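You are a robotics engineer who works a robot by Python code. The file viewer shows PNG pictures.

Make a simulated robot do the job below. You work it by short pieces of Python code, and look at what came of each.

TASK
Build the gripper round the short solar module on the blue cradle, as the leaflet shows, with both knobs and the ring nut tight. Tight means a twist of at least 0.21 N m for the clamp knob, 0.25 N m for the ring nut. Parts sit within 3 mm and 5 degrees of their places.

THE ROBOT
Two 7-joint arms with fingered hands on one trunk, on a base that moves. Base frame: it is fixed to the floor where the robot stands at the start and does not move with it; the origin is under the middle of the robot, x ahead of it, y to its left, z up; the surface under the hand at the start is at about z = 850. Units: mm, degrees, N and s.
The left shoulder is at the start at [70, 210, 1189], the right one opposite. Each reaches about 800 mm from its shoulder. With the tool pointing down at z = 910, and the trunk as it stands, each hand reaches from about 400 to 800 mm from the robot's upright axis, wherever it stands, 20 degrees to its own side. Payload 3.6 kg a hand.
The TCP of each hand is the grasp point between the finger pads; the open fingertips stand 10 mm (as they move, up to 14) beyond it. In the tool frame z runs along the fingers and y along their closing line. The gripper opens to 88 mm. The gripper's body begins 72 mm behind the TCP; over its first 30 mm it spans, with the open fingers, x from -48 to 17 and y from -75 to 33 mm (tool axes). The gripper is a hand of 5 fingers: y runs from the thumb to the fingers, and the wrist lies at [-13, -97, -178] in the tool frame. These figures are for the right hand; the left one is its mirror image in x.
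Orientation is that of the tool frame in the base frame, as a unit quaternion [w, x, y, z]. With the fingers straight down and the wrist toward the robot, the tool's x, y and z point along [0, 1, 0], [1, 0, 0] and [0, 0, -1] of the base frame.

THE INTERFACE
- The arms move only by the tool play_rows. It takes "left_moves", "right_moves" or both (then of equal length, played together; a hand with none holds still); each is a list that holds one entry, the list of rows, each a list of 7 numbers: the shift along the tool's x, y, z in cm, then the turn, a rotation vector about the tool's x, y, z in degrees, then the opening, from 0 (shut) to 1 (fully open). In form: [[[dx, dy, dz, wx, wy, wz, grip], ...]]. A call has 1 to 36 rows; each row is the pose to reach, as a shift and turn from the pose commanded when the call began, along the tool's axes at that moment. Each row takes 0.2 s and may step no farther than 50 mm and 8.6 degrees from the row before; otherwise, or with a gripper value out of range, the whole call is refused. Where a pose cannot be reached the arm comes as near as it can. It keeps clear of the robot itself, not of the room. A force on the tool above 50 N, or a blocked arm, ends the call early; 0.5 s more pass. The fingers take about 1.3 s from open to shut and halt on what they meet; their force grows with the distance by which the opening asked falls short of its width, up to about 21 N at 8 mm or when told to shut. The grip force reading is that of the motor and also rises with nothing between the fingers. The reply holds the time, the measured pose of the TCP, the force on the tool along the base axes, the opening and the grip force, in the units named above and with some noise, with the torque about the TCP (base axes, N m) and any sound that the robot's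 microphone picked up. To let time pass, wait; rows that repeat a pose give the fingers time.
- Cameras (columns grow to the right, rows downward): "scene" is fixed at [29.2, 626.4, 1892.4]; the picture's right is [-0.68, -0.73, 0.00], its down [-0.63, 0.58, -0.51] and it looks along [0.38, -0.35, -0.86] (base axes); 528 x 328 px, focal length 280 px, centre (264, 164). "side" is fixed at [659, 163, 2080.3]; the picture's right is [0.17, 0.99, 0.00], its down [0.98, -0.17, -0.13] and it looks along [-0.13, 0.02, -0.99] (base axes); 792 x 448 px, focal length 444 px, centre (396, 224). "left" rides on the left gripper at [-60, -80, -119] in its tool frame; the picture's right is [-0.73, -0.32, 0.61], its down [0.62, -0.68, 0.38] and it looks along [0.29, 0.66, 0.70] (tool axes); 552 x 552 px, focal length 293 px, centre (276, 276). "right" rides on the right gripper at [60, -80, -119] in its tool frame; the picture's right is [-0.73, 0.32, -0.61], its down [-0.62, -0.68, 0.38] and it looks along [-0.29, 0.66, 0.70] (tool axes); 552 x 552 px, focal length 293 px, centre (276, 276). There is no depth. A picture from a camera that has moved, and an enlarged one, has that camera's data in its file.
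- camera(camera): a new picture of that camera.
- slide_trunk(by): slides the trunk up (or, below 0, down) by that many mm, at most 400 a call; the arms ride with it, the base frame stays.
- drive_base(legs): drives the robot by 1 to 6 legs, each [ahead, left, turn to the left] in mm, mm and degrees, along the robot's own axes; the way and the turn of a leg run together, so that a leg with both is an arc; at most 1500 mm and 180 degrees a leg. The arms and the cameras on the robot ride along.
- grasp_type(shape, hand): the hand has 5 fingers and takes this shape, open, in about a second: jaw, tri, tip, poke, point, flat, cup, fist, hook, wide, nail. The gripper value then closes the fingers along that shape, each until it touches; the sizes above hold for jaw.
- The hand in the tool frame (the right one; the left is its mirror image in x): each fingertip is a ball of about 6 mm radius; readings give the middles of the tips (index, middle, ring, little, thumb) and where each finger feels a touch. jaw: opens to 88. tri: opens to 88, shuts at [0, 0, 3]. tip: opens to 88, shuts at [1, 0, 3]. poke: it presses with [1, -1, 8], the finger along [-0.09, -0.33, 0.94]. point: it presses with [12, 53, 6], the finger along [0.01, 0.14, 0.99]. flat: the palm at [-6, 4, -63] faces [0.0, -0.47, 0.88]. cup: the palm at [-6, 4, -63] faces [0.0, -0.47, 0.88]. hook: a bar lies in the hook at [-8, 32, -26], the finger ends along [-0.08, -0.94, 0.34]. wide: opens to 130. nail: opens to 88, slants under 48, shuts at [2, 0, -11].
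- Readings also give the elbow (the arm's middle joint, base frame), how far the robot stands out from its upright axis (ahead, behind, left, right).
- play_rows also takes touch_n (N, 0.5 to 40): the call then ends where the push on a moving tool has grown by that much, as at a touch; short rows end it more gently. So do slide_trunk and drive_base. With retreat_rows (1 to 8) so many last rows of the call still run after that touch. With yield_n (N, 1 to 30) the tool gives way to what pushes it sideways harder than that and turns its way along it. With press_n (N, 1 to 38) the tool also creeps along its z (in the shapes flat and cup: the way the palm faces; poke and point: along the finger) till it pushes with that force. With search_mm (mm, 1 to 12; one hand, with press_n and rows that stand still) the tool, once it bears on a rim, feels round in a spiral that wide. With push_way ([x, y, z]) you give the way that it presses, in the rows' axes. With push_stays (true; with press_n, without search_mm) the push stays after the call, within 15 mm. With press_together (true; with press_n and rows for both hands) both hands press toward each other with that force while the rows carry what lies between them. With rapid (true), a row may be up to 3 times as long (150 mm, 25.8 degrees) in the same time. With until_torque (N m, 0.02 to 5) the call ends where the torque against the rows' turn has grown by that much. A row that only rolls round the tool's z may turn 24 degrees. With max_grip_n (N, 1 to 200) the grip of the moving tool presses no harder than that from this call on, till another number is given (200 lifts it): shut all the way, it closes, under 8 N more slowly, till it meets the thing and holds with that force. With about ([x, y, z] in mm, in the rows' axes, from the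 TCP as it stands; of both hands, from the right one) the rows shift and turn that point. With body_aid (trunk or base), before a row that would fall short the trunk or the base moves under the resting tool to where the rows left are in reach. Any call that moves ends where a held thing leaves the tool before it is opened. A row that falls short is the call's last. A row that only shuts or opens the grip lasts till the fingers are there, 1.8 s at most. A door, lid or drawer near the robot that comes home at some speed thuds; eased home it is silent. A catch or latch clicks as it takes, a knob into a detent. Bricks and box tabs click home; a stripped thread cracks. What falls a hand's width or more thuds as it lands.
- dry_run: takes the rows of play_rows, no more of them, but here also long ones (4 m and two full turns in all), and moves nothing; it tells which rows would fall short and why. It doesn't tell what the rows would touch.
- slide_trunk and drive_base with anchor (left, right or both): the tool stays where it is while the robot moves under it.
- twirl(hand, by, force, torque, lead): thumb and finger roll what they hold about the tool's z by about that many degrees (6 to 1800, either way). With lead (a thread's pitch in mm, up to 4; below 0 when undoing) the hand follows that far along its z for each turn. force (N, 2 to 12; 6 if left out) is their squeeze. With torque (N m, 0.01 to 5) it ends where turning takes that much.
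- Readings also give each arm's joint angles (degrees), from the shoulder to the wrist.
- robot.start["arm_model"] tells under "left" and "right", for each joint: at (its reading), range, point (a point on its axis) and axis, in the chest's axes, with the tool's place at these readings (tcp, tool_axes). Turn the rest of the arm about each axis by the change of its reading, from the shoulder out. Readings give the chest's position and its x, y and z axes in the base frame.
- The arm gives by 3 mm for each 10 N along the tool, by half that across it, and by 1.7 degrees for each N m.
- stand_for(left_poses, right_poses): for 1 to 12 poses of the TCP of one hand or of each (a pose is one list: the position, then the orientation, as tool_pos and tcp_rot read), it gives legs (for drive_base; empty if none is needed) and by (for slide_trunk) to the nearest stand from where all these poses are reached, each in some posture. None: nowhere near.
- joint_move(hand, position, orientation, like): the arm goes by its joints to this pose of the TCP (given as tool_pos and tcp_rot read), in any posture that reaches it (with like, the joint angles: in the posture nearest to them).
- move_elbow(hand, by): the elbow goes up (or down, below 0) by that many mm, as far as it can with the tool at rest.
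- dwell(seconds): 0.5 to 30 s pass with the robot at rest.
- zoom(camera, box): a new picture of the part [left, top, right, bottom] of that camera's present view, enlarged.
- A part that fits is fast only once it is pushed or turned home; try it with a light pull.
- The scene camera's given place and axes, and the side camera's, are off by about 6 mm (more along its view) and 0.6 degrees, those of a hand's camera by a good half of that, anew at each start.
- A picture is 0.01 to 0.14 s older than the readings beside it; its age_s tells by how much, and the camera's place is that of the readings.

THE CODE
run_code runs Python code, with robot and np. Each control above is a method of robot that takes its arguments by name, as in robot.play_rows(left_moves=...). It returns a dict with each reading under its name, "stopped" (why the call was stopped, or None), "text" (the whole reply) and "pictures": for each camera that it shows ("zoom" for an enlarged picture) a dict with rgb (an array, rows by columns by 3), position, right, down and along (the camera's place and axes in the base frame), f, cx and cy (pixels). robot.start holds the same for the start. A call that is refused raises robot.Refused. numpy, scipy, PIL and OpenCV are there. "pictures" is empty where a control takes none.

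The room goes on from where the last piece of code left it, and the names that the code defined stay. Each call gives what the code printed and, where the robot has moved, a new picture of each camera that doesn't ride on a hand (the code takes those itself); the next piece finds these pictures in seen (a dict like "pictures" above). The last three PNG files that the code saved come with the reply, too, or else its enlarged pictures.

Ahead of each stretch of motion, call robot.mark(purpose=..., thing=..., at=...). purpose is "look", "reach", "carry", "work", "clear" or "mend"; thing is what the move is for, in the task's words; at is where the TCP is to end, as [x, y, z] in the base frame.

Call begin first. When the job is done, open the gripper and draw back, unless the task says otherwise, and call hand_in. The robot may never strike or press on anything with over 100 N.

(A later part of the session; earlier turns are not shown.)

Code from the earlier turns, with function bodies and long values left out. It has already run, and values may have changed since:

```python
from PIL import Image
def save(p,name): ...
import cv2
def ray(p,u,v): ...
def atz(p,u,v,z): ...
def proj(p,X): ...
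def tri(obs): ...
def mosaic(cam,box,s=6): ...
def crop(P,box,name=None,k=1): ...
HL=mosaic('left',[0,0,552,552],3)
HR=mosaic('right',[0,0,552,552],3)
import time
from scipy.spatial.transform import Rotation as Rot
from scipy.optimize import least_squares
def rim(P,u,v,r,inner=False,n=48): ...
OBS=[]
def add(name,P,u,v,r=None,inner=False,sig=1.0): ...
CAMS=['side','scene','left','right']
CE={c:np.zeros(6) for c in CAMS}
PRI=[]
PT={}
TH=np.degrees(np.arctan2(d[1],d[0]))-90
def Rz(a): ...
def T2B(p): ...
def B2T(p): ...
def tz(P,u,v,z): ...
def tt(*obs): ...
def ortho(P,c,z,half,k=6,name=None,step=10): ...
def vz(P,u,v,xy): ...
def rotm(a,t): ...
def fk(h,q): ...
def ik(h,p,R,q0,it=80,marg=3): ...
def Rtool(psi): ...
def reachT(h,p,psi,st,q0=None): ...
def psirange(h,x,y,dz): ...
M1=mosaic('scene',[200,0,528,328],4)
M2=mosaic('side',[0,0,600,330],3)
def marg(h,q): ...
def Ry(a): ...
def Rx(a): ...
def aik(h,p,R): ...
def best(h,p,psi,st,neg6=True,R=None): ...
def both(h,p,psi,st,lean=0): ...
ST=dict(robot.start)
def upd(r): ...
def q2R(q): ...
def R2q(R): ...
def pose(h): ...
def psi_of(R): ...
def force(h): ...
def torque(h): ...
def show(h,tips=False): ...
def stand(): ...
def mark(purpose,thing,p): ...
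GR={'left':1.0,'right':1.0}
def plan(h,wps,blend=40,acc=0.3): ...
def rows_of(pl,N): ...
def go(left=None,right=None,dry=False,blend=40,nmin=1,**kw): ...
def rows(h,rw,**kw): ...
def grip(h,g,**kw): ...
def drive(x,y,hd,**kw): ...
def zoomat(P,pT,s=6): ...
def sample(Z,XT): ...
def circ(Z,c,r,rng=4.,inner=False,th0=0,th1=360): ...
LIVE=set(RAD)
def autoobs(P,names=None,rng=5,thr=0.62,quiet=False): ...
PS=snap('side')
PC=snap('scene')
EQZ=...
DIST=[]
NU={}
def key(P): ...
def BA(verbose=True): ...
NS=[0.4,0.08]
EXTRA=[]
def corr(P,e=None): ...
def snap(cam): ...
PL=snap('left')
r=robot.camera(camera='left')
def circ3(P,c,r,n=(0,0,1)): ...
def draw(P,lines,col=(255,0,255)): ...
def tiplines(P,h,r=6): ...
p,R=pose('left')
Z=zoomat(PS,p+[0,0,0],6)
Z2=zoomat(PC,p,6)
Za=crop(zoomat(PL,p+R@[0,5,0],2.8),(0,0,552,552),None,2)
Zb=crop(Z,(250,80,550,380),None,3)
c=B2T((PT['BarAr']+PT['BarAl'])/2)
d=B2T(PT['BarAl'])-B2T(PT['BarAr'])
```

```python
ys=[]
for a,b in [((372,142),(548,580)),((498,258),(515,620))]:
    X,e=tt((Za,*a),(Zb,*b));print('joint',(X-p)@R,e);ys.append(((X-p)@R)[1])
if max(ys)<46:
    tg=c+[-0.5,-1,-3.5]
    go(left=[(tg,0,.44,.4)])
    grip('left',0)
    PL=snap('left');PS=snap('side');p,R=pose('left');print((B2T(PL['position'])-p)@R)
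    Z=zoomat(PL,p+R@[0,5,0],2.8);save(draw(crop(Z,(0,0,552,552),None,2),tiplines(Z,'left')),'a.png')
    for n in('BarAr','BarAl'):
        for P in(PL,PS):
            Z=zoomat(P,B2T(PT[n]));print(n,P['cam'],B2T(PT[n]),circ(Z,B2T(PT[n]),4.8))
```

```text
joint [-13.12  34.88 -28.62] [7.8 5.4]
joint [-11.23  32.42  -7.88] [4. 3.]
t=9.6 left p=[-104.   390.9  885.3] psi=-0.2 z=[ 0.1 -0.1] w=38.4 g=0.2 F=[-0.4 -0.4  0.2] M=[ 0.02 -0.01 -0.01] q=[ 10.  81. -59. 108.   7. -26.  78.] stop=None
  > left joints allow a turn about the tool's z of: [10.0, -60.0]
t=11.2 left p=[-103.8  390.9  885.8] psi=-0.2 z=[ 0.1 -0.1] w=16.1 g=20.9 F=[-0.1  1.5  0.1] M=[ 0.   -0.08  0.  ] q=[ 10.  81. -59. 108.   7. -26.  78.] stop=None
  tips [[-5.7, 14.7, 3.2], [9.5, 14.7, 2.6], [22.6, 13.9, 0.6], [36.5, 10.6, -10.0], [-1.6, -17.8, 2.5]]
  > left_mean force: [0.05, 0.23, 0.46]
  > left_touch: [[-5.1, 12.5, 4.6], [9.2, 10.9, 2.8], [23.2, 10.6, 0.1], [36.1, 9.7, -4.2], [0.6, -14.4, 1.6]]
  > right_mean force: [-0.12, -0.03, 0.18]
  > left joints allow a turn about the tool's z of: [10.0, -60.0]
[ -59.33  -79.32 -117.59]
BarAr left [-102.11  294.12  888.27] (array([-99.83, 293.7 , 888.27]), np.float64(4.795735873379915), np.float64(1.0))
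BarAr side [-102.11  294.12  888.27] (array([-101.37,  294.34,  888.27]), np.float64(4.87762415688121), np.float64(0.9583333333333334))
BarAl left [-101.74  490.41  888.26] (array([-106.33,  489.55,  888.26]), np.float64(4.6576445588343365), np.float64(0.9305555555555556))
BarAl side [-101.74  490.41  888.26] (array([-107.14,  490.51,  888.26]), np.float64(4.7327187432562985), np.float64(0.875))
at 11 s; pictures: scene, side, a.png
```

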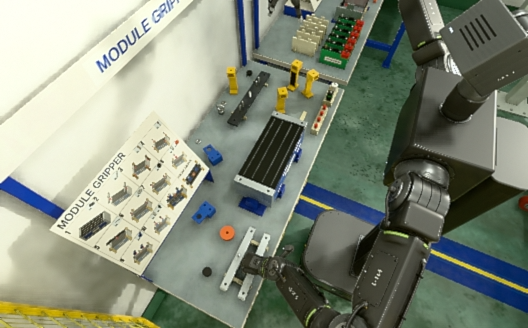

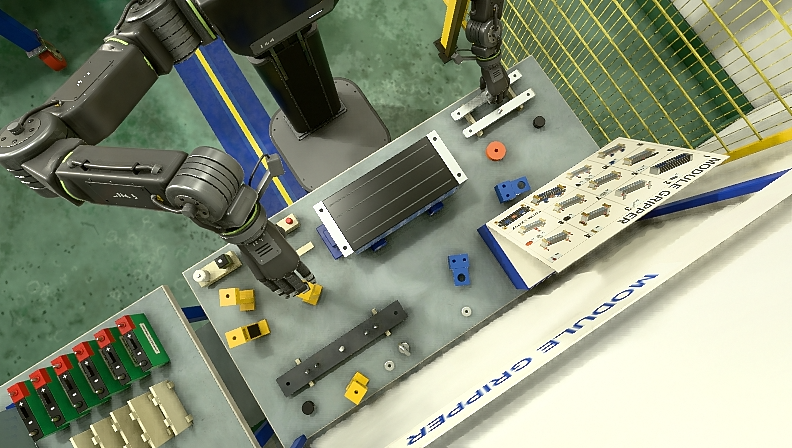

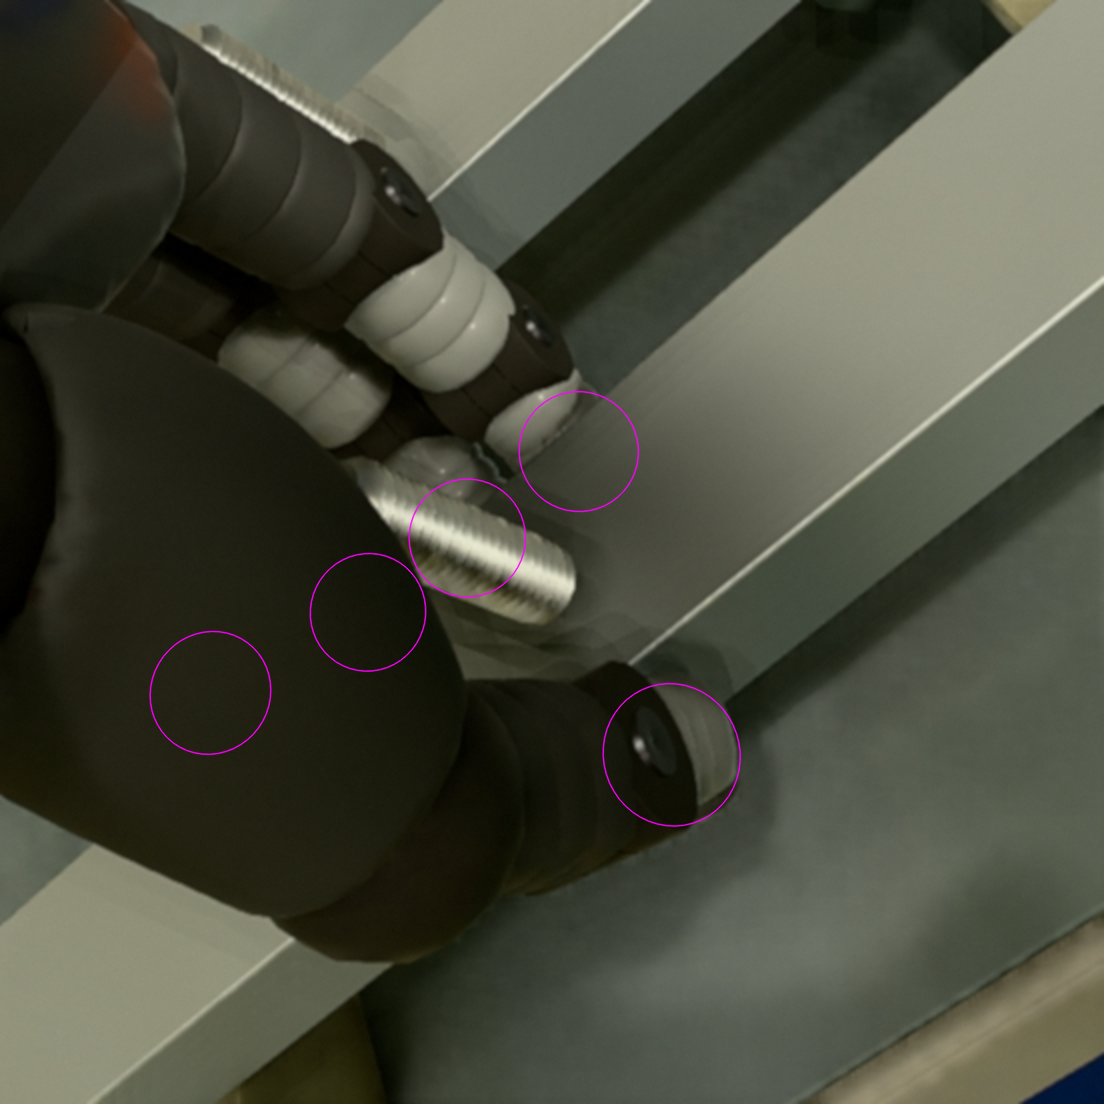

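```python
LIVE-= {'BarAr','BarAl'}
autoobs(PL)
for k in range(3):
    P=snap('left');print(P['position'],P['along'],P['age_s'])
print(ST['left_tool_pos'],ST['left_tcp_rot'])
for o in {key(o['P']):o for o in OBS if o['P']['cam']=='left'}.values(): print(o['P']['position'])
Rc=np.stack([PL['right'],PL['down'],PL['along']],1);print((q2R(ST['left_tcp_rot']).T@Rc).round(4).tolist())
Rc=np.stack([HL['right'],HL['down'],HL['along']],1);print((q2R(robot.start['left_tcp_rot']).T@Rc).round(4).tolist())
```

```text
left B2a(2.4,-0.6 r4.5 q0.75) B2b(2.2,-0.5 r4.3 q0.68) BarBr(1.5,-0.6 r4.7 q1.00) Spacer(1.5,-0.6 r5.5 q1.00)
[ 141.7  425.6 1003.4] [ 0.5   0.52 -0.69] 0.029
[ 141.7  425.6 1003.4] [ 0.5   0.52 -0.69] 0.029
[ 141.7  425.6 1003.4] [ 0.5   0.52 -0.69] 0.029
[192.2, 510.8, 885.8] [0.001, 0.554, 0.832, 0.0]
[ 378.8  187.8 1389.6]
[ 273.4  323.7 1538.6]
[ 140.7  426.7 1056.8]
[ 141.7  425.6 1003.4]
[[-0.7252, 0.6249, 0.2891], [-0.3227, -0.6794, 0.6589], [0.6083, 0.3845, 0.6944]]
[[-0.7267, 0.6229, 0.2899], [-0.3234, -0.6823, 0.6557], [0.6061, 0.3827, 0.6972]]
at 11 s; pictures: 252_zoom.png, 253_zoom.png, 254_zoom.png
```

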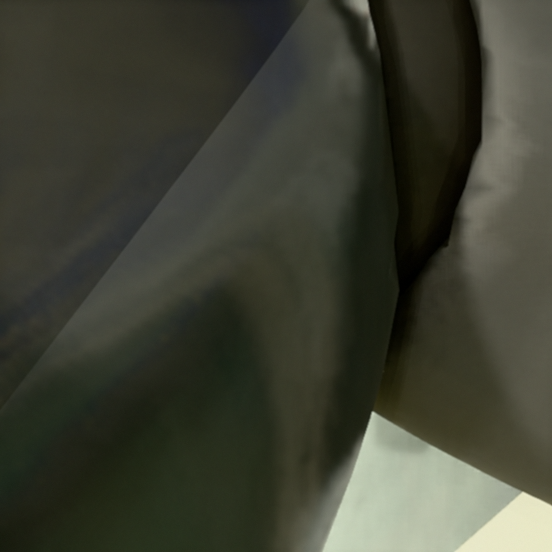

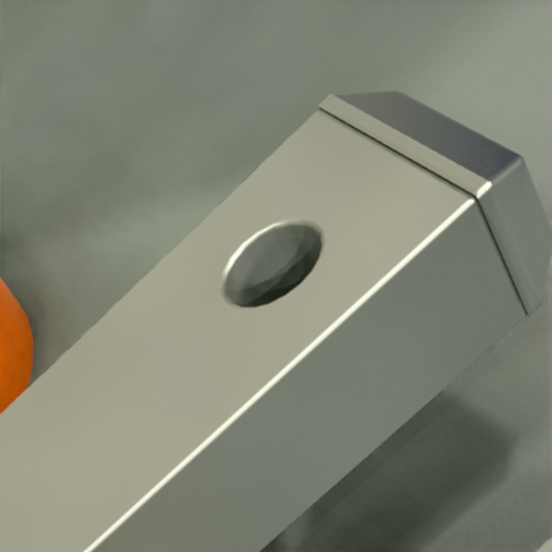

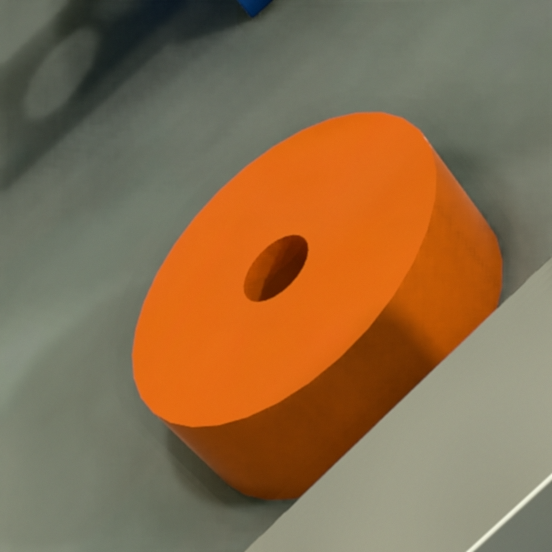

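```python
NS=[0.7,0.12]
BA(['MLN','MLF','MRF','MRN'])
ML_=B2T((PT['MLN']+PT['MLF'])/2);p,R=pose('left')
wp=[(p+[0,0,50],0,0,.6),((-85,365,1060),-15,0),(ML_+[-1.5,0.3,62],-91.9,0),(ML_+[-1.5,0.3,42],-91.9,0,.4)]
go(left=wp,dry=True)
mark('carry','cross bar',ML_+[0,0,12])
go(left=wp,blend=[25,80,20])
print(ST['left_fingertips'])
PL=snap('left');PS=snap('side');PC=snap('scene');p,R=pose('left')
save(crop(PL,(0,0,552,552),None,2),'a.png');save(zoomat(PS,p,4),'b.png');save(zoomat(PC,p,4),'c.png')
```

```text
MLF [ 57.98 168.84 998.69] sd [1.6 1.5 2.2] max 0.2
MLN [-52.04 169.01 998.78] sd [1.5 1.5 2.3] max 0.2
MRF [  57.54 -166.58  998.69] sd [1.6 1.6 2.2] max 0.8
side[ 2.02 -0.28  0.09  0.06  0.21  0.28] scene[ 3.74  3.3   3.07  0.02 -0.01 -0.17] left[-2.2  -2.31 -4.18  0.33 -0.3   0.44] right[-2.89 -0.88  3.71 -0.03  0.05 -0.  ]
rms 0.21 nuis [0.12 0.26 0.29 0.03 0.03 0.03]
18 rows: every row is in reach
left fingertips at the last pose, as now bent (base frame): [[377.0, 331.0, 1035.0], [390.0, 336.0, 1036.0], [403.0, 342.0, 1039.0], [414.0, 350.0, 1049.0], [370.0, 362.0, 1037.0]]
t=15.3 left p=[   1.9  167.6 1039.5] psi=-91.9 z=[-0.3  0.3] w=15.6 g=21.5 F=[ 0.3 -0.6 -3.3] M=[ 0.01 -0.02 -0.03] q=[ 54.  49. -61.  95.  98. -71. -58.] stop=None
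  > left_touch: [[-3.5, 12.2, 4.1], [8.3, 10.5, 3.1], [22.6, 9.4, -0.2], [39.3, 8.6, -5.7], [-0.2, -13.2, 2.0]]
  > left joints allow a turn about the tool's z of: [80.0, -100.0]
[[-4.1, 14.4, 4.4], [9.5, 14.7, 2.6], [22.6, 13.9, 0.6], [36.1, 8.9, -10.0], [0.7, -17.5, 2.6]]
at 15 s; pictures: scene, side, a.png, b.png, c.png
```

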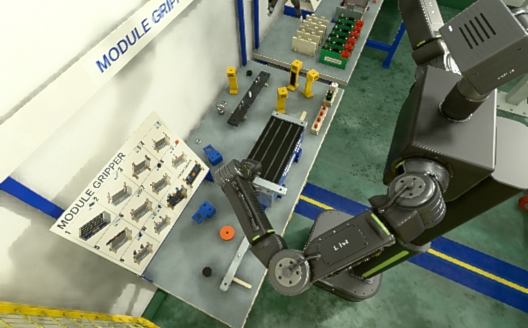

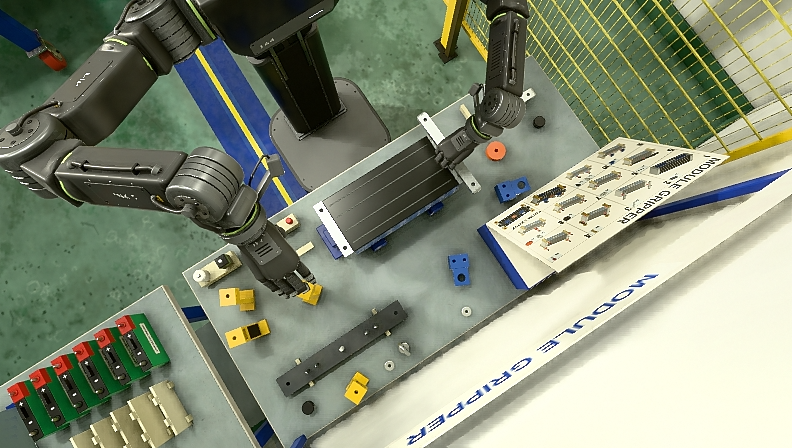

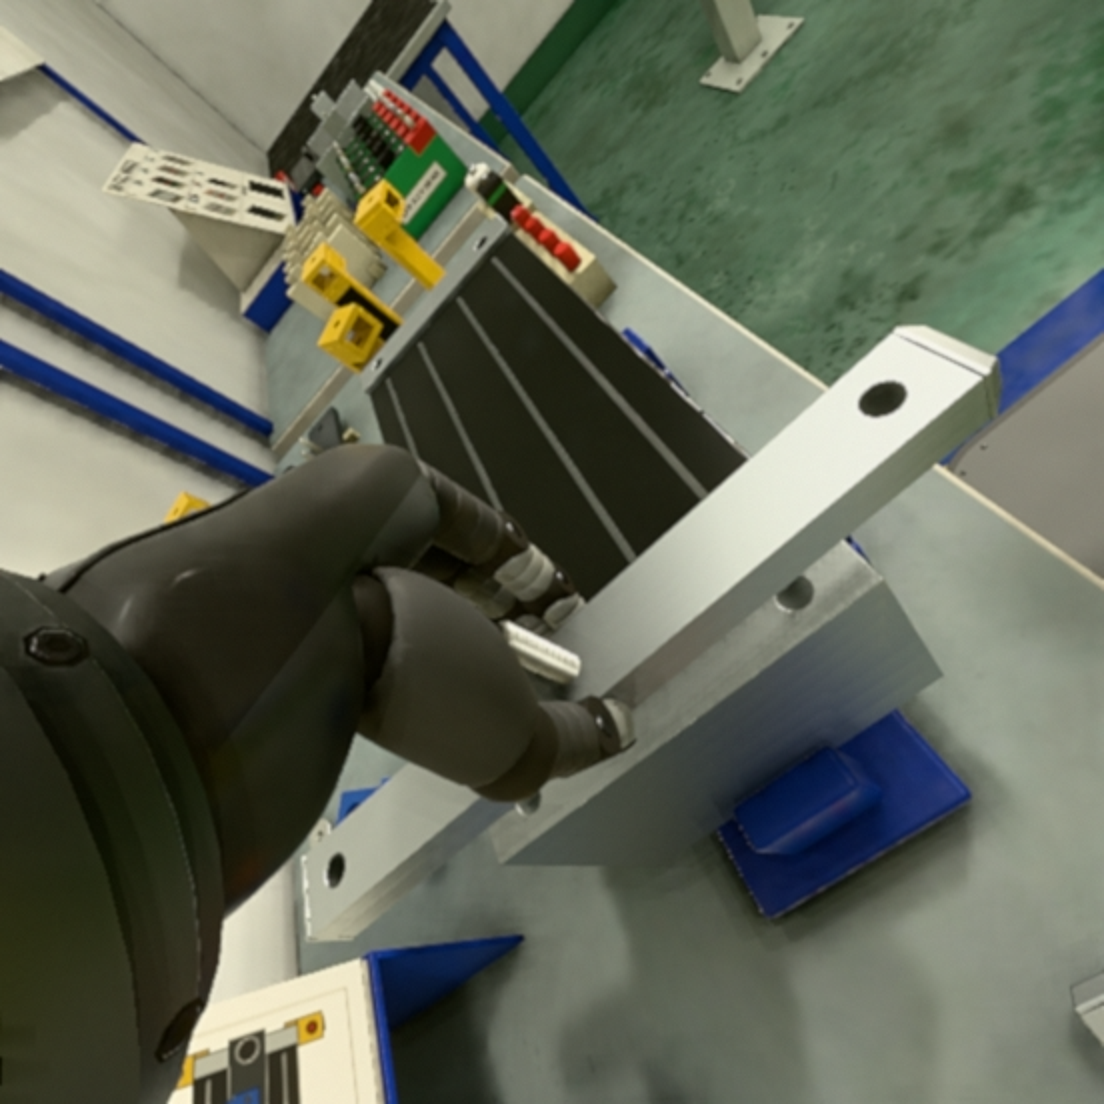

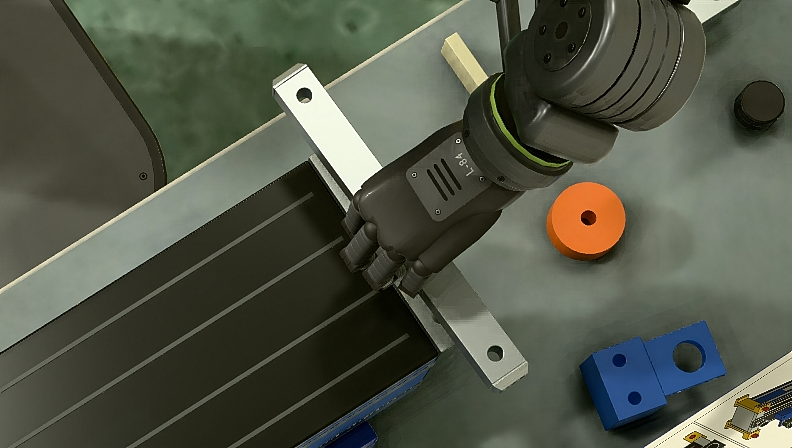

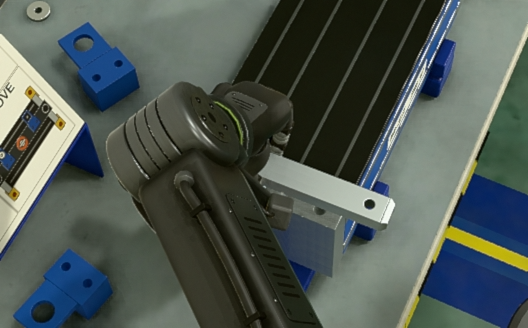

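```python
def resect(P):
    k=key(P);ob=[o for o in OBS if key(o['P'])==k and o['n'] in PT]
    if not ob: return
    def fun(e):
        r=np.concatenate([(proj(corr(o['P'],CE[P['cam']]+e),PT[o['n']])-[o['u'],o['v']])/o['sig'] for o in ob]);r=r/(1+(r/2.5)**2)**.25
        return np.concatenate([r,e/np.repeat(NS,3)])
    s=least_squares(fun,np.zeros(6));NU[k]=s.x;print(' resect',len(ob),s.x,np.sqrt(np.mean(s.fun[:-6]**2)).round(2))
def reg(cam,names=None,**kw):
    P=snap(cam);autoobs(P,names,**kw);resect(P);return P
def meas(c,r,Ps,rng=5,thr=0.5,zs=None):
    c=np.array(c,float);Zs=[zoomat(P,c) for P in Ps];Zs=[Z for Z in Zs if Z is not None];info=''
    for it in range(2):
        ob=[];info=''
        for Z in Zs:
            c2,rr,q=circ(Z,c,r,rng if it==0 else 2.5);info+=f" {Z['cam']}:({c2[0]:.1f},{c2[1]:.1f}) r{rr:.1f} q{q:.2f}"
            if q>=thr: ob.append((Z,*proj(corr(Z),T2B(c2))));last=c2
        if len(ob)>1: c,e=tt(*ob)
        elif ob: c=last
    print('  meas',c,info);return c
autoobs(PL);resect(PL)
hn=meas(p+[-96.5,0,3],4.8,[PS,PC,PL]);hf=meas(p+[99.5,0,3],4.8,[PS,PC,PL])
print((hn+hf)/2,hf-hn,'target',B2T(PT['MLN']),B2T(PT['MLF']))
def box(c,s,R=np.eye(3)):
    V=np.array([[x,y,z] for x in(-1,1) for y in(-1,1) for z in(-1,1)])*np.array(s)/2@R.T+c
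    return [V[[i,j]] for i in range(8) for j in range(i) if bin(i^j).count('1')==1]
ex=(hf-hn)/np.linalg.norm(hf-hn);ey=np.cross([0,0,1],ex);ey/=np.linalg.norm(ey);Rb=np.stack([ex,ey,np.cross(ex,ey)],1)
ln=box((hn+hf)/2-[0,0,7.5],(224,25,15),Rb)+[circ3(PL,(hn+hf)/2+[0,0,z],4) for z in(0,29)]
save(draw(crop(zoomat(PL,p+[-50,0,-10],2),(0,0,552,552),None,2.5),ln),'a.png')
save(draw(crop(zoomat(PC,p+[-60,0,-10],6),(100,30,430,300),None,3),ln),'b.png')
```

```text
left J1(-1.9,6.2 r4.9 q0.62) MLF(-2.1,1.1 r5.1 q0.65) MLN(-1.3,0.6 r5.5 q0.69) MRN(1.9,2.6 r4.7 q0.74) W2(-4.4,2.5 r4.3 q0.82)
 resect 5 [-1.12  0.09 -0.57  0.04 -0.09  0.17] 1.52
  meas [ -95.3   165.53 1040.27]  side:(-95.3,165.5) r4.9 q1.00 scene:(-95.2,165.5) r4.4 q1.00 left:(-95.4,165.6) r4.8 q1.00
  meas [ 100.78  171.63 1044.56]  side:(100.8,171.7) r4.8 q1.00 scene:(102.7,173.2) r5.1 q0.42 left:(100.8,171.6) r4.6 q1.00
[   2.74  168.58 1042.42] [196.08   6.09   4.29] target [-52.04 169.01 998.78] [ 57.98 168.84 998.69]
at 15 s; pictures: a.png, b.png
```

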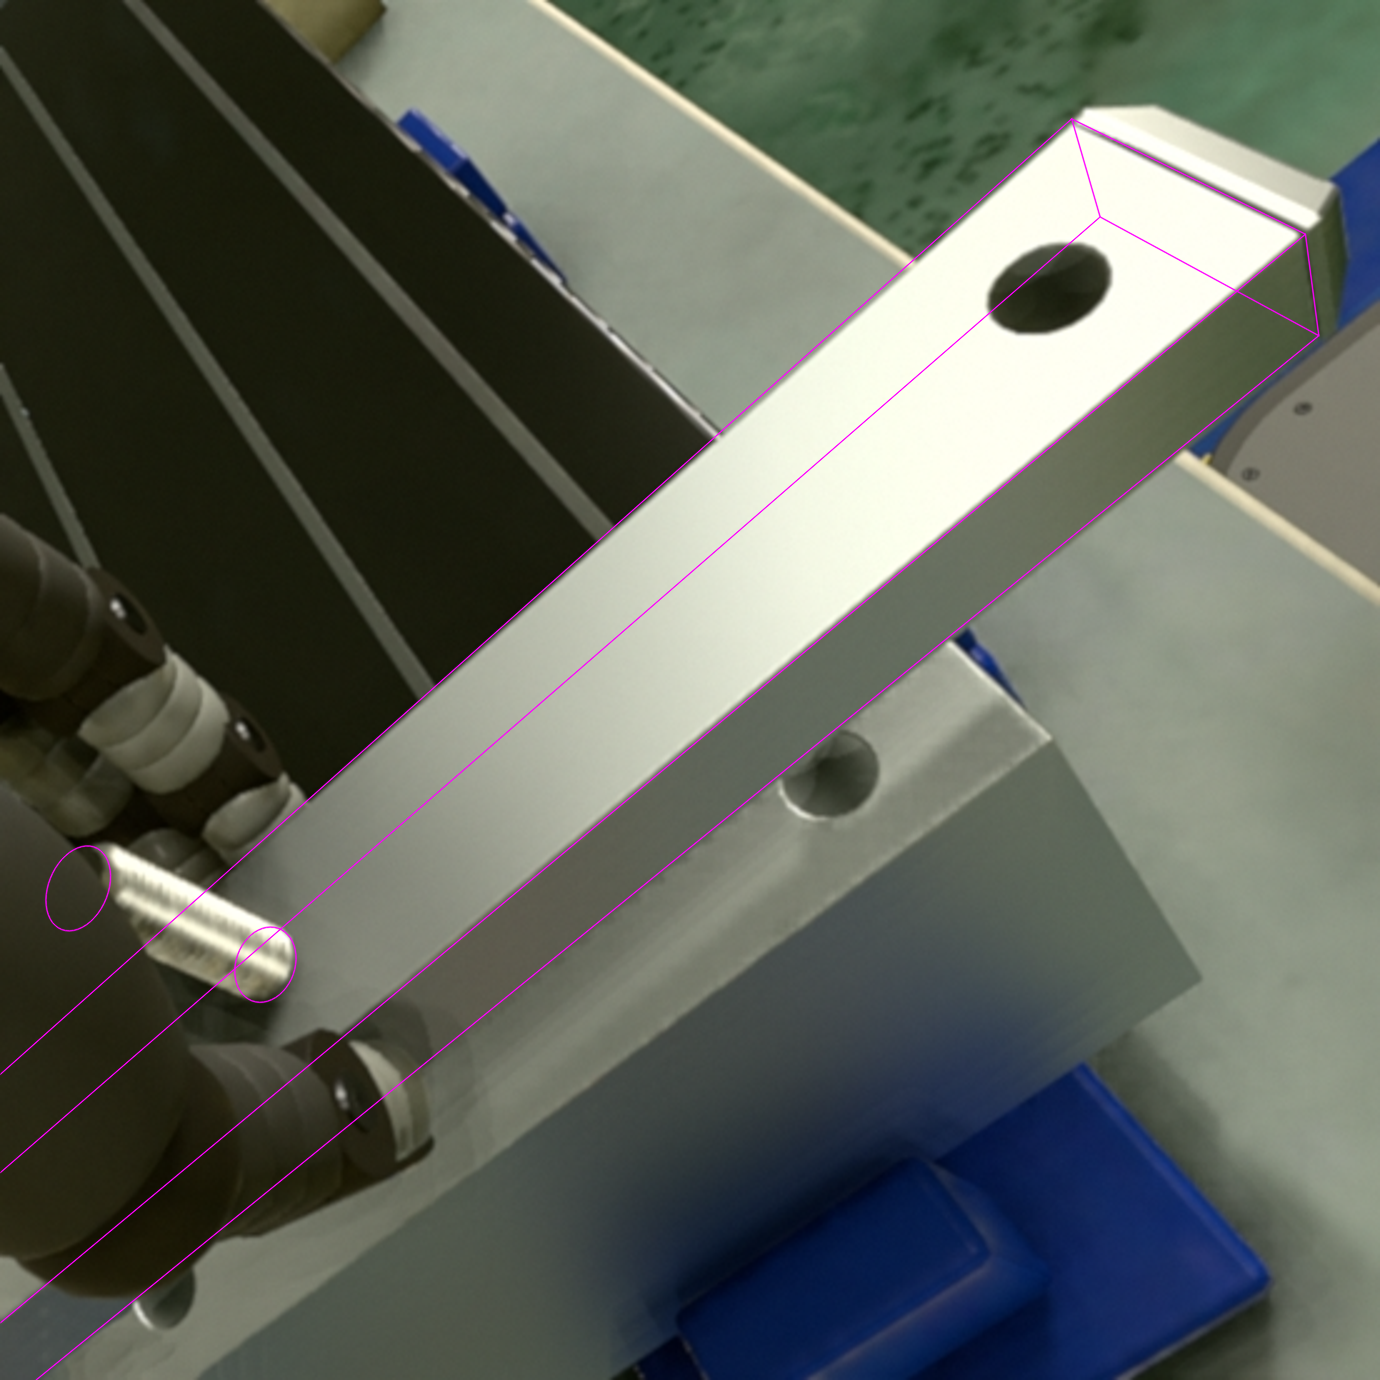

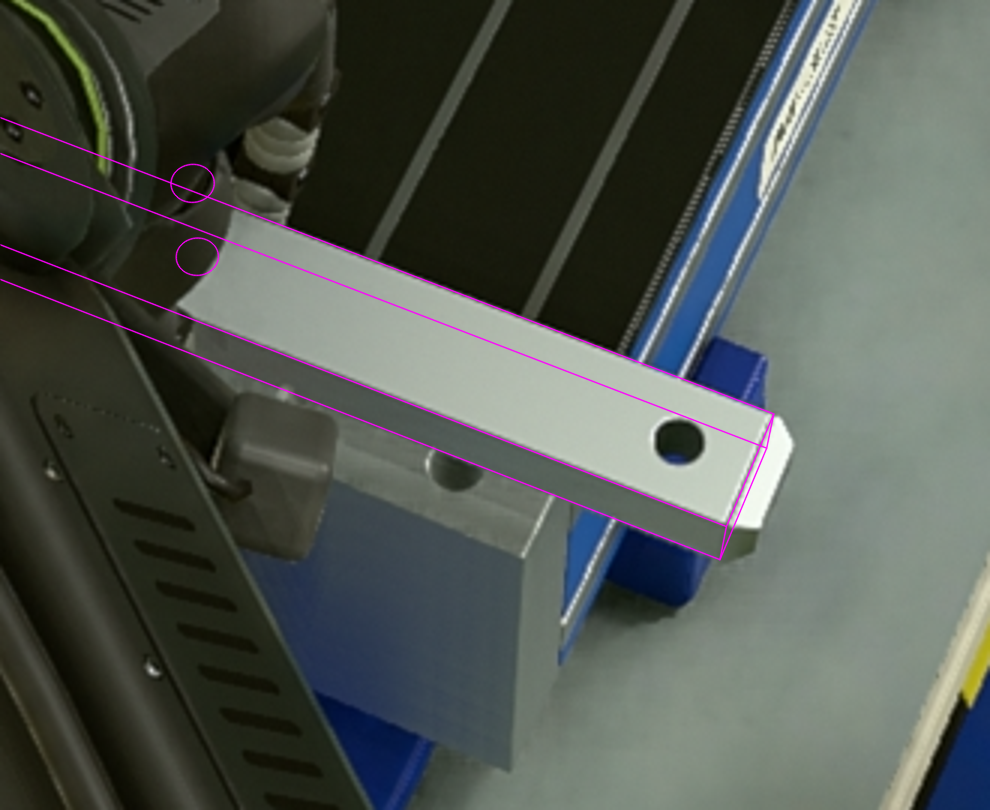

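```python
OBS[:]=[o for o in OBS if not(key(o['P'])==key(PL) and o['n'] in('J1','MRN'))]
def tool_for(h,c,Rb,c2,R2):
    p,R=pose(h);D=R2@Rb.T;return np.array(c2)+D@(p-c),D@R
def frame(a,b):
    ex=(b-a)/np.linalg.norm(b-a);ey=np.cross([0,0,1],ex);ey/=np.linalg.norm(ey);return np.stack([ex,ey,np.cross(ex,ey)],1)
RM=frame(B2T(PT['MLN']),B2T(PT['MLF']))
pt,Rt=tool_for('left',(hn+hf)/2,Rb,ML_+[0,0,15],RM);print(pt)
mark('carry','cross bar',pt)
go(left=[(pt+[0,0,24],Rt,0,.1),(pt+[0,0,-2],Rt,0,.1)],blend=2,touch_n=7)
PL=snap('left');PS=snap('side');PC=snap('scene');p,R=pose('left')
hn=meas(p+[-97,0,2],4.8,[PS,PC]);hf=meas(p+[99,0,3],4.8,[PS,PL])
save(crop(zoomat(PL,p+[-50,0,-10],2),(0,0,552,552),None,2),'a.png')
```

```text
[   2.06  167.98 1010.84]
t=17.5 left p=[   2.1  167.  1010.7] psi=-93.7 z=[-1.   0.2] w=15.5 g=21.1 F=[-0.3 -0.7  3.5] M=[-0.07 -0.26 -0.02] q=[ 54.  48. -65.  90. 100. -69. -63.] stop=None
  > left_touch: [[-4.5, 12.1, 4.5], [8.0, 11.5, 3.9], [22.0, 9.9, -0.2], [39.1, 8.2, -4.5], [-0.1, -13.4, 2.2]]
  > left joints allow a turn about the tool's z of: [70.0, -100.0]
  meas [ -94.37  169.13 1014.96]  side:(-94.4,169.1) r4.9 q1.00 scene:(-94.4,169.1) r4.4 q0.94
  meas [ 101.63  168.43 1015.14]  side:(101.9,168.8) r4.8 q1.00 left:(101.3,168.1) r4.5 q1.00
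at 18 s; pictures: scene, side, a.png
```

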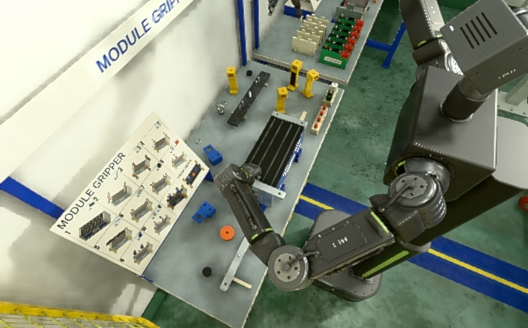

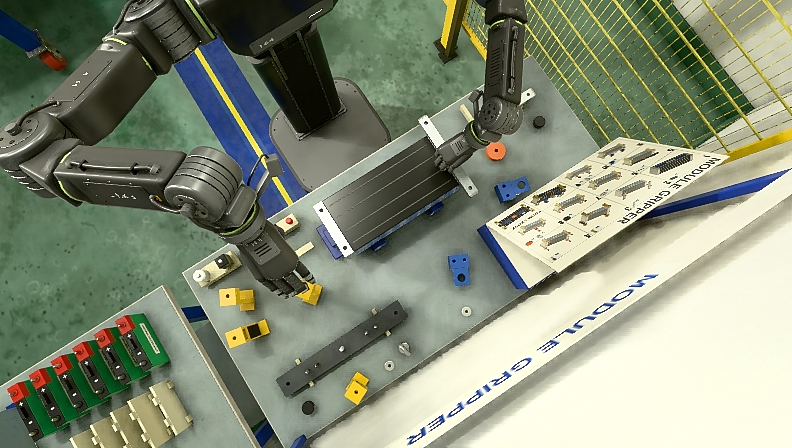

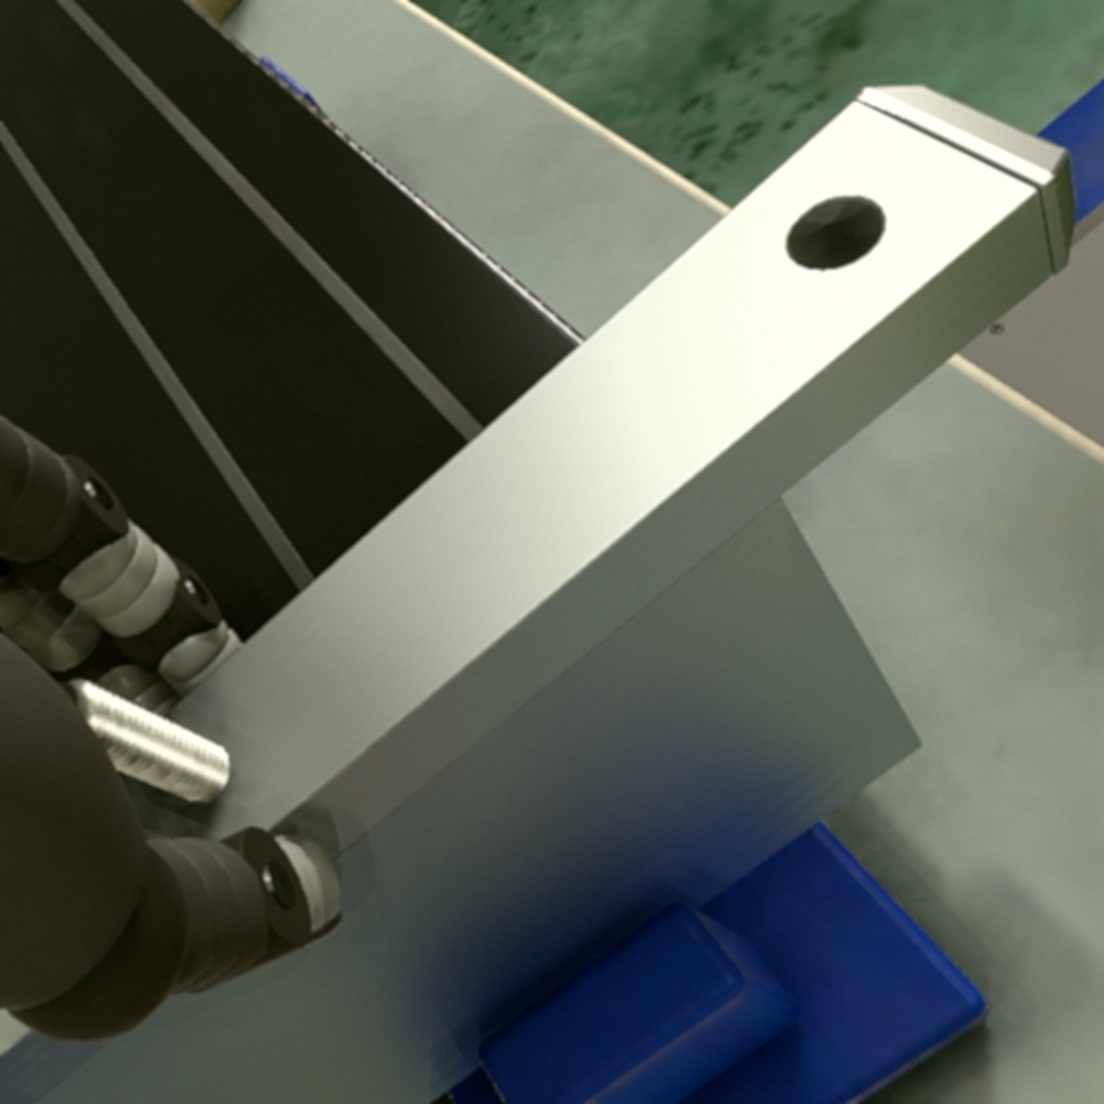

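```python
M1['cam']='scene'
print('post plate',tz(M1,1180,360,0),tz(M1,1178,433,0),'wheel',tz(M2,165,170,50),tz(M1,1285,812,50),'neighbour',tz(HR,730,1392,900))
BARL=(hn,hf)
cB=B2T((PT['BarBr']+PT['BarBl'])/2);print(cB)
p,R=pose('left')
mark('clear','cross bar',p+[0,0,55])
grip('left',.46)
mark('reach','cross bar',cB+[0,0,-3])
wp=[(p+[0,0,70],None,.46,.7),((-35,370,1060),-10,.46),(cB+[0,-1,50],0,.46),(cB+[0,-1,-3.5],0,.44,.4)]
go(left=wp,dry=True)
go(left=wp,blend=[20,80,30])
grip('left',0)
LIVE-={'BarBr','BarBl','MLN','MLF'}
PL=reg('left');save(crop(PL,(0,0,552,552),None,1.5),'a.png')
```

```text
post plate [-1378.59 -2104.97     0.  ] [-1380.91 -1857.11     0.  ] wheel [-1605.79  -899.9     50.  ] [-1548.3   -907.06    50.  ] neighbour [-141.83 -618.78  900.  ]
[-41.8  391.64 888.65]
t=20.1 left p=[   3.4  168.1 1011.9] psi=-93.7 z=[-0.8  0.1] w=38.2 g=0.1 F=[ 0.1 -0.2  0.5] M=[-0.01 -0.03  0.  ] q=[ 54.  48. -65.  91. 100. -68. -63.] stop=None
  tips [[-5.1, 28.4, 3.7], [9.4, 25.8, 3.7], [23.2, 27.7, 0.9], [36.0, 27.6, -9.6], [0.1, -27.4, 2.7]]
  > left_mean force: [0.11, -0.64, -0.49]
  > right_mean force: [-0.07, 0.0, -0.15]
  > left joints allow a turn about the tool's z of: [70.0, -100.0]
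20 rows: every row is in reach
left fingertips at the last pose, as now bent (base frame): [[274.0, 541.0, 878.0], [268.0, 553.0, 878.0], [264.0, 566.0, 881.0], [260.0, 579.0, 892.0], [223.0, 524.0, 879.0]]
t=24.5 left p=[-44.1 392.3 884.6] psi=-0.3 z=[-0.7  0.1] w=37.2 g=0.1 F=[ 0.  -1.  -0.2] M=[ 0.02  0.01 -0.02] q=[ 30.  74. -72.  99.  25. -27.  62.] stop=None
  > left joints allow a turn about the tool's z of: [10.0, -60.0]
t=26.2 left p=[-43.7 392.7 883.8] psi=-0.5 z=[-0.6  0.1] w=18.2 g=21.5 F=[-0.1  0.   0.4] M=[-0.04 -0.02 -0.09] q=[ 30.  74. -72.  99.  25. -27.  61.] stop=None
  tips [[-5.1, 14.5, 3.0], [9.1, 15.5, 2.7], [24.6, 14.0, 0.4], [36.3, 12.2, -9.8], [-1.4, -17.0, 2.5]]
  > left_mean force: [0.4, -0.1, 0.55]
  > left_touch: [[-4.2, 11.1, 2.2], [8.4, 10.3, 2.9], [22.6, 9.2, -0.4], [36.0, 10.4, -6.5], [-1.2, -13.5, 2.1]]
  > right_mean force: [-0.07, -0.2, -0.02]
  > left joints allow a turn about the tool's z of: [10.0, -60.0]
left B2a(0.6,0.3 r4.2 q0.74) B2b(1.0,0.3 r4.5 q0.69) B2c(0.8,0.4 r11.0 q0.79) Spacer(0.8,0.2 r5.5 q1.00)
 resect 4 [ 0.28  0.19 -0.18  0.02  0.03  0.03] 0.26
at 26 s; pictures: scene, side, a.png
```

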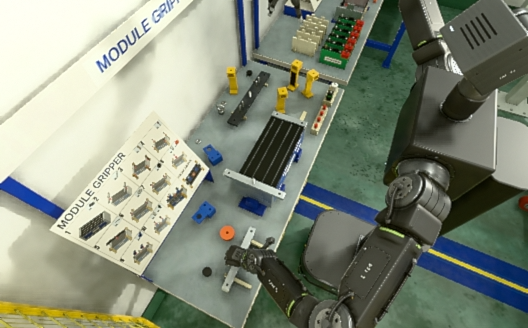

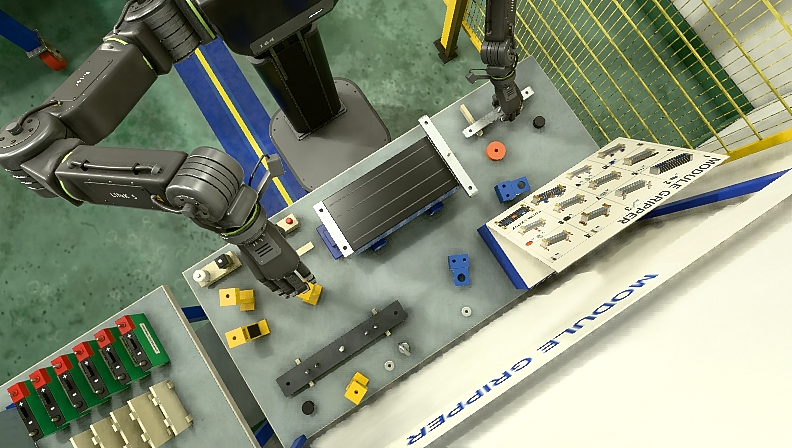

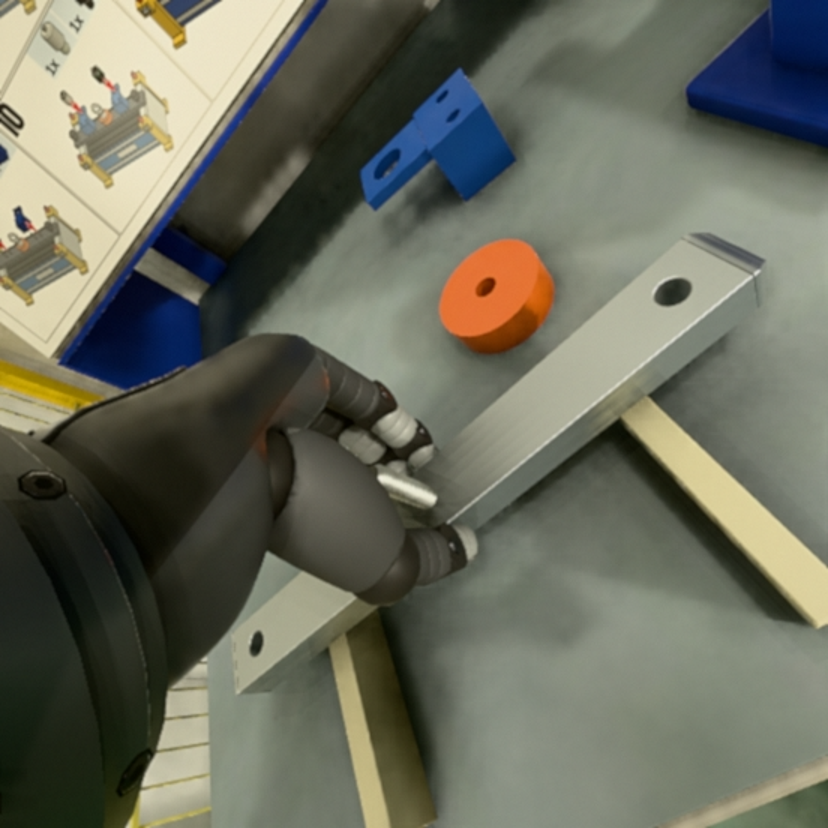

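```python
import re
for row in ([0,0,0,0,0,0,0],[100,0,0,0,0,0,0],[0,0,-300,0,0,0,0]):
    r=robot.dry_run(left_moves=[[row]]);print(r.keys());print(r['text'])
```

```text
dict_keys(['stopped', 'text', 'every row is in reach', 'left fingertips at the last pose, as now bent (base frame)', 'pictures'])
every row is in reach
left fingertips at the last pose, as now bent (base frame): [[263.0, 536.0, 879.0], [258.0, 549.0, 879.0], [251.0, 562.0, 882.0], [245.0, 573.0, 892.0], [232.0, 527.0, 880.0]]
dict_keys(['stopped', 'text', 'left hand would fall short', 'left fingertips at the last pose, as now bent (base frame)', 'pictures'])
left hand would fall short: row 1 (row 1: the arm is stretched; short by 742.0 mm and 0.0 degrees; no clear posture reaches the last pose from here; with body_aid the robot looks for a place from which the rows are in reach)
left fingertips at the last pose, as now bent (base frame): [[-124.0, 1458.0, 881.0], [-130.0, 1471.0, 881.0], [-136.0, 1484.0, 884.0], [-143.0, 1494.0, 894.0], [-155.0, 1449.0, 882.0]]
Traceback (most recent call last):
  File "code27", line 4, in <module>
    r=robot.dry_run(left_moves=[[row]]);print(r.keys());print(r['text'])
Refused: -300 is not a number from -150 to 150
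at 26 s; pictures: scene, side
```

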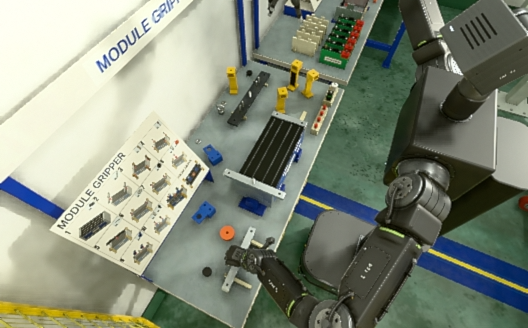

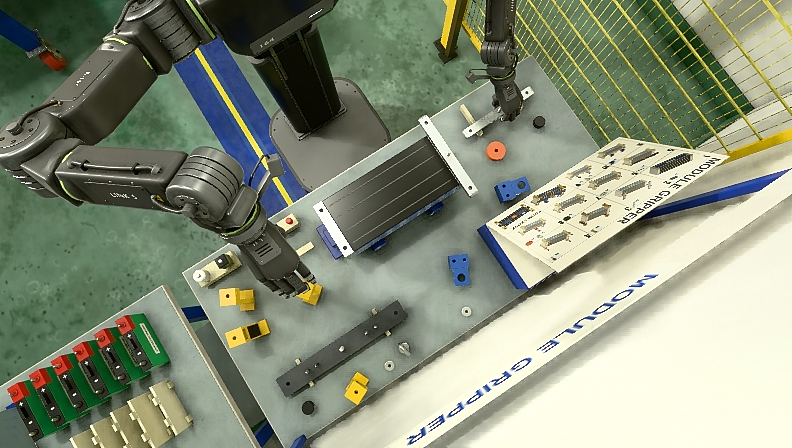

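```python
mpose=pose
_cp={}
def pose(h):
    k=(h,ST['clock'],tuple(ST[h+'_tool_pos']))
    if k not in _cp:
        S=np.array([[91.37,0,0],[0,88.71,0],[0,0,93.13],[-85.53,-1.07,-2.29],[1.21,-2.43,-87.77],[0.033,0.047,-0.061]]);X=[];Y=[]
        for s in S:
            r=robot.dry_run(**{h+'_moves':[[[*map(float,s),0,0,0,float(GR[h])]]]})
            Y+=r[h+' fingertips at the last pose, as now bent (base frame)'];X+=list(np.array(ST[h+'_fingertips'])+s*10)
        X=np.array(X);Y=B2T(np.array(Y));R=Rot.align_vectors(Y-Y.mean(0),X-X.mean(0))[0].as_matrix()
        _cp[k]=(Y.mean(0)-R@X.mean(0),R)
    return _cp[k][0].copy(),_cp[k][1].copy()
def show(h,tips=False):
    p,R=mpose(h)
    print(f"t={ST['clock']} {h} p={p.round(1)} psi={psi_of(R):.1f} z={np.degrees(R[:2,2]).round(1)} w={ST[h+'_width']} g={ST[h+'_grasp_force']} F={force(h).round(1)} M={torque(h).round(2)} q={np.round(ST[h+'_joint angles'])} stop={ST.get('stopped')}")
    if tips: print('  tips',ST[h+'_fingertips'])
    known=('clock','left_','right_','trunk travel','robot x','stands out','chest ','left joints allow','right joints allow')
    for l in ST.get('text','').split('\n'):
        if l and (not l.startswith(known) or l.startswith(h+'_touch') or l.startswith(h+'_mean')): print('  >',l)
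t=time.time()
for h in('left','right'):
    p,R=pose(h);print(p,psi_of(R),np.degrees(R[:2,2]),mpose(h)[0])
print(time.time()-t)
p,R=pose('left')
MR_=B2T((PT['MRN']+PT['MRF'])/2)
mark('carry','cross bar',MR_+[0,0,13])
wp=[(p+[0,0,60],0,0,.6),((-35,370,1060),-20,0),((-30,270,1105),-60,0),((-30,160,1105),-93,0)]
go(left=wp,dry=True)
go(left=wp,blend=[25,80,80])
drive(-450,-310,0)
show('left');show('right')
```

```text
[-43.39 391.3  882.38] -0.12045218236828784 [-0.52  0.11] [-43.72 392.65 883.8 ]
[  69.13 -221.94 1384.91] 0.6124595293835479 [-0.08  0.05] [  70.34 -222.12 1384.1 ]
11.727035760879517
18 rows: every row is in reach
left fingertips at the last pose, as now bent (base frame): [[350.0, 311.0, 1102.0], [364.0, 316.0, 1102.0], [377.0, 322.0, 1105.0], [388.0, 328.0, 1115.0], [343.0, 343.0, 1103.0]]
t=30.6 left p=[ -28.8  158.9 1104.9] psi=-93.0 z=[-0.2  0.1] w=16.9 g=20.7 F=[ 0.7 -0.7 -2.3] M=[ 0.    0.01 -0.02] q=[ 61.  55. -63. 107. 103. -72. -50.] stop=None
  > left_touch: [[-4.2, 12.7, 2.4], [9.1, 11.1, 2.6], [21.9, 10.4, 0.4], [38.1, 10.4, -6.6], [0.3, -13.9, 2.7]]
stand [-450.4 -306.     0.4 1339.1] None
t=32.9 left p=[   1.4 -143.3 1105.5] psi=-93.6 z=[-0.1 -0.1] w=16.8 g=20.9 F=[ 0.3 -0.1 -3.6] M=[-0.02 -0.02  0.01] q=[ 61.  55. -63. 107. 103. -72. -50.] stop=None
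  > left_touch: [[-3.6, 12.5, 3.5], [9.4, 11.1, 2.6], [23.2, 10.2, -0.1], -, [-0.5, -13.4, 2.5]]
t=32.9 right p=[  98.9 -525.9 1385.1] psi=0.2 z=[-0.2  0. ] w=87.6 g=0.0 F=[0.3 0.4 0.2] M=[-0.01  0.03  0.  ] q=[ 128.   50. -100.   97.   89.  -81.   47.] stop=None
at 33 s; pictures: scene, side
```

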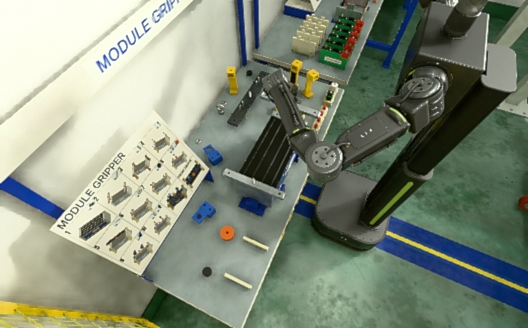

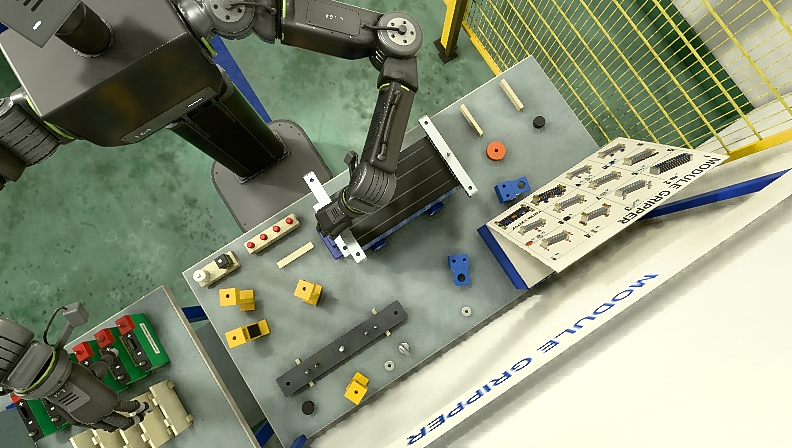

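```python
PS=snap('side');PC=snap('scene');PL=reg('left');PR=reg('right')
p,R=mpose('left')
hn=meas(p+[-98,0,3],4.8,[PS,PC,PL],rng=7);hf=meas(p+[98,2,5],4.8,[PS,PC,PL],rng=7)
print((hn+hf)/2,hf-hn)
Image.fromarray(np.hstack([PL['rgb'],PR['rgb']])).save('a.png')
```

```text
left J2(-1.5,0.2 r4.5 q1.00) MRF(-1.4,-0.4 r5.2 q0.64) MRN(0.8,0.5 r5.4 q1.00) SpL(-1.8,-0.0 r4.6 q0.94) W1(-1.9,-0.0 r4.2 q0.86)
 resect 5 [-0.29  0.14 -0.43 -0.05 -0.07  0.02] 1.5
right J3(2.0,-1.7 r4.9 q0.64) J4(2.2,-1.8 r4.6 q1.00) SpR(2.2,-1.8 r4.7 q1.00) W1(2.4,-1.8 r4.2 q0.99)
 resect 4 [-0.62  0.12 -0.67 -0.04 -0.16  0.02] 0.38
  meas [ -97.88 -142.54 1107.88]  side:(-97.4,-142.7) r4.9 q1.00 scene:(-97.6,-142.2) r4.2 q0.82 left:(-98.7,-142.7) r4.9 q1.00
  meas [  98.64 -144.44 1110.14]  side:(98.5,-144.2) r4.9 q1.00 scene:(99.0,-144.4) r4.0 q0.82 left:(98.4,-144.7) r4.7 q1.00
[   0.38 -143.49 1109.01] [196.53  -1.9    2.26]
at 33 s; pictures: a.png
```

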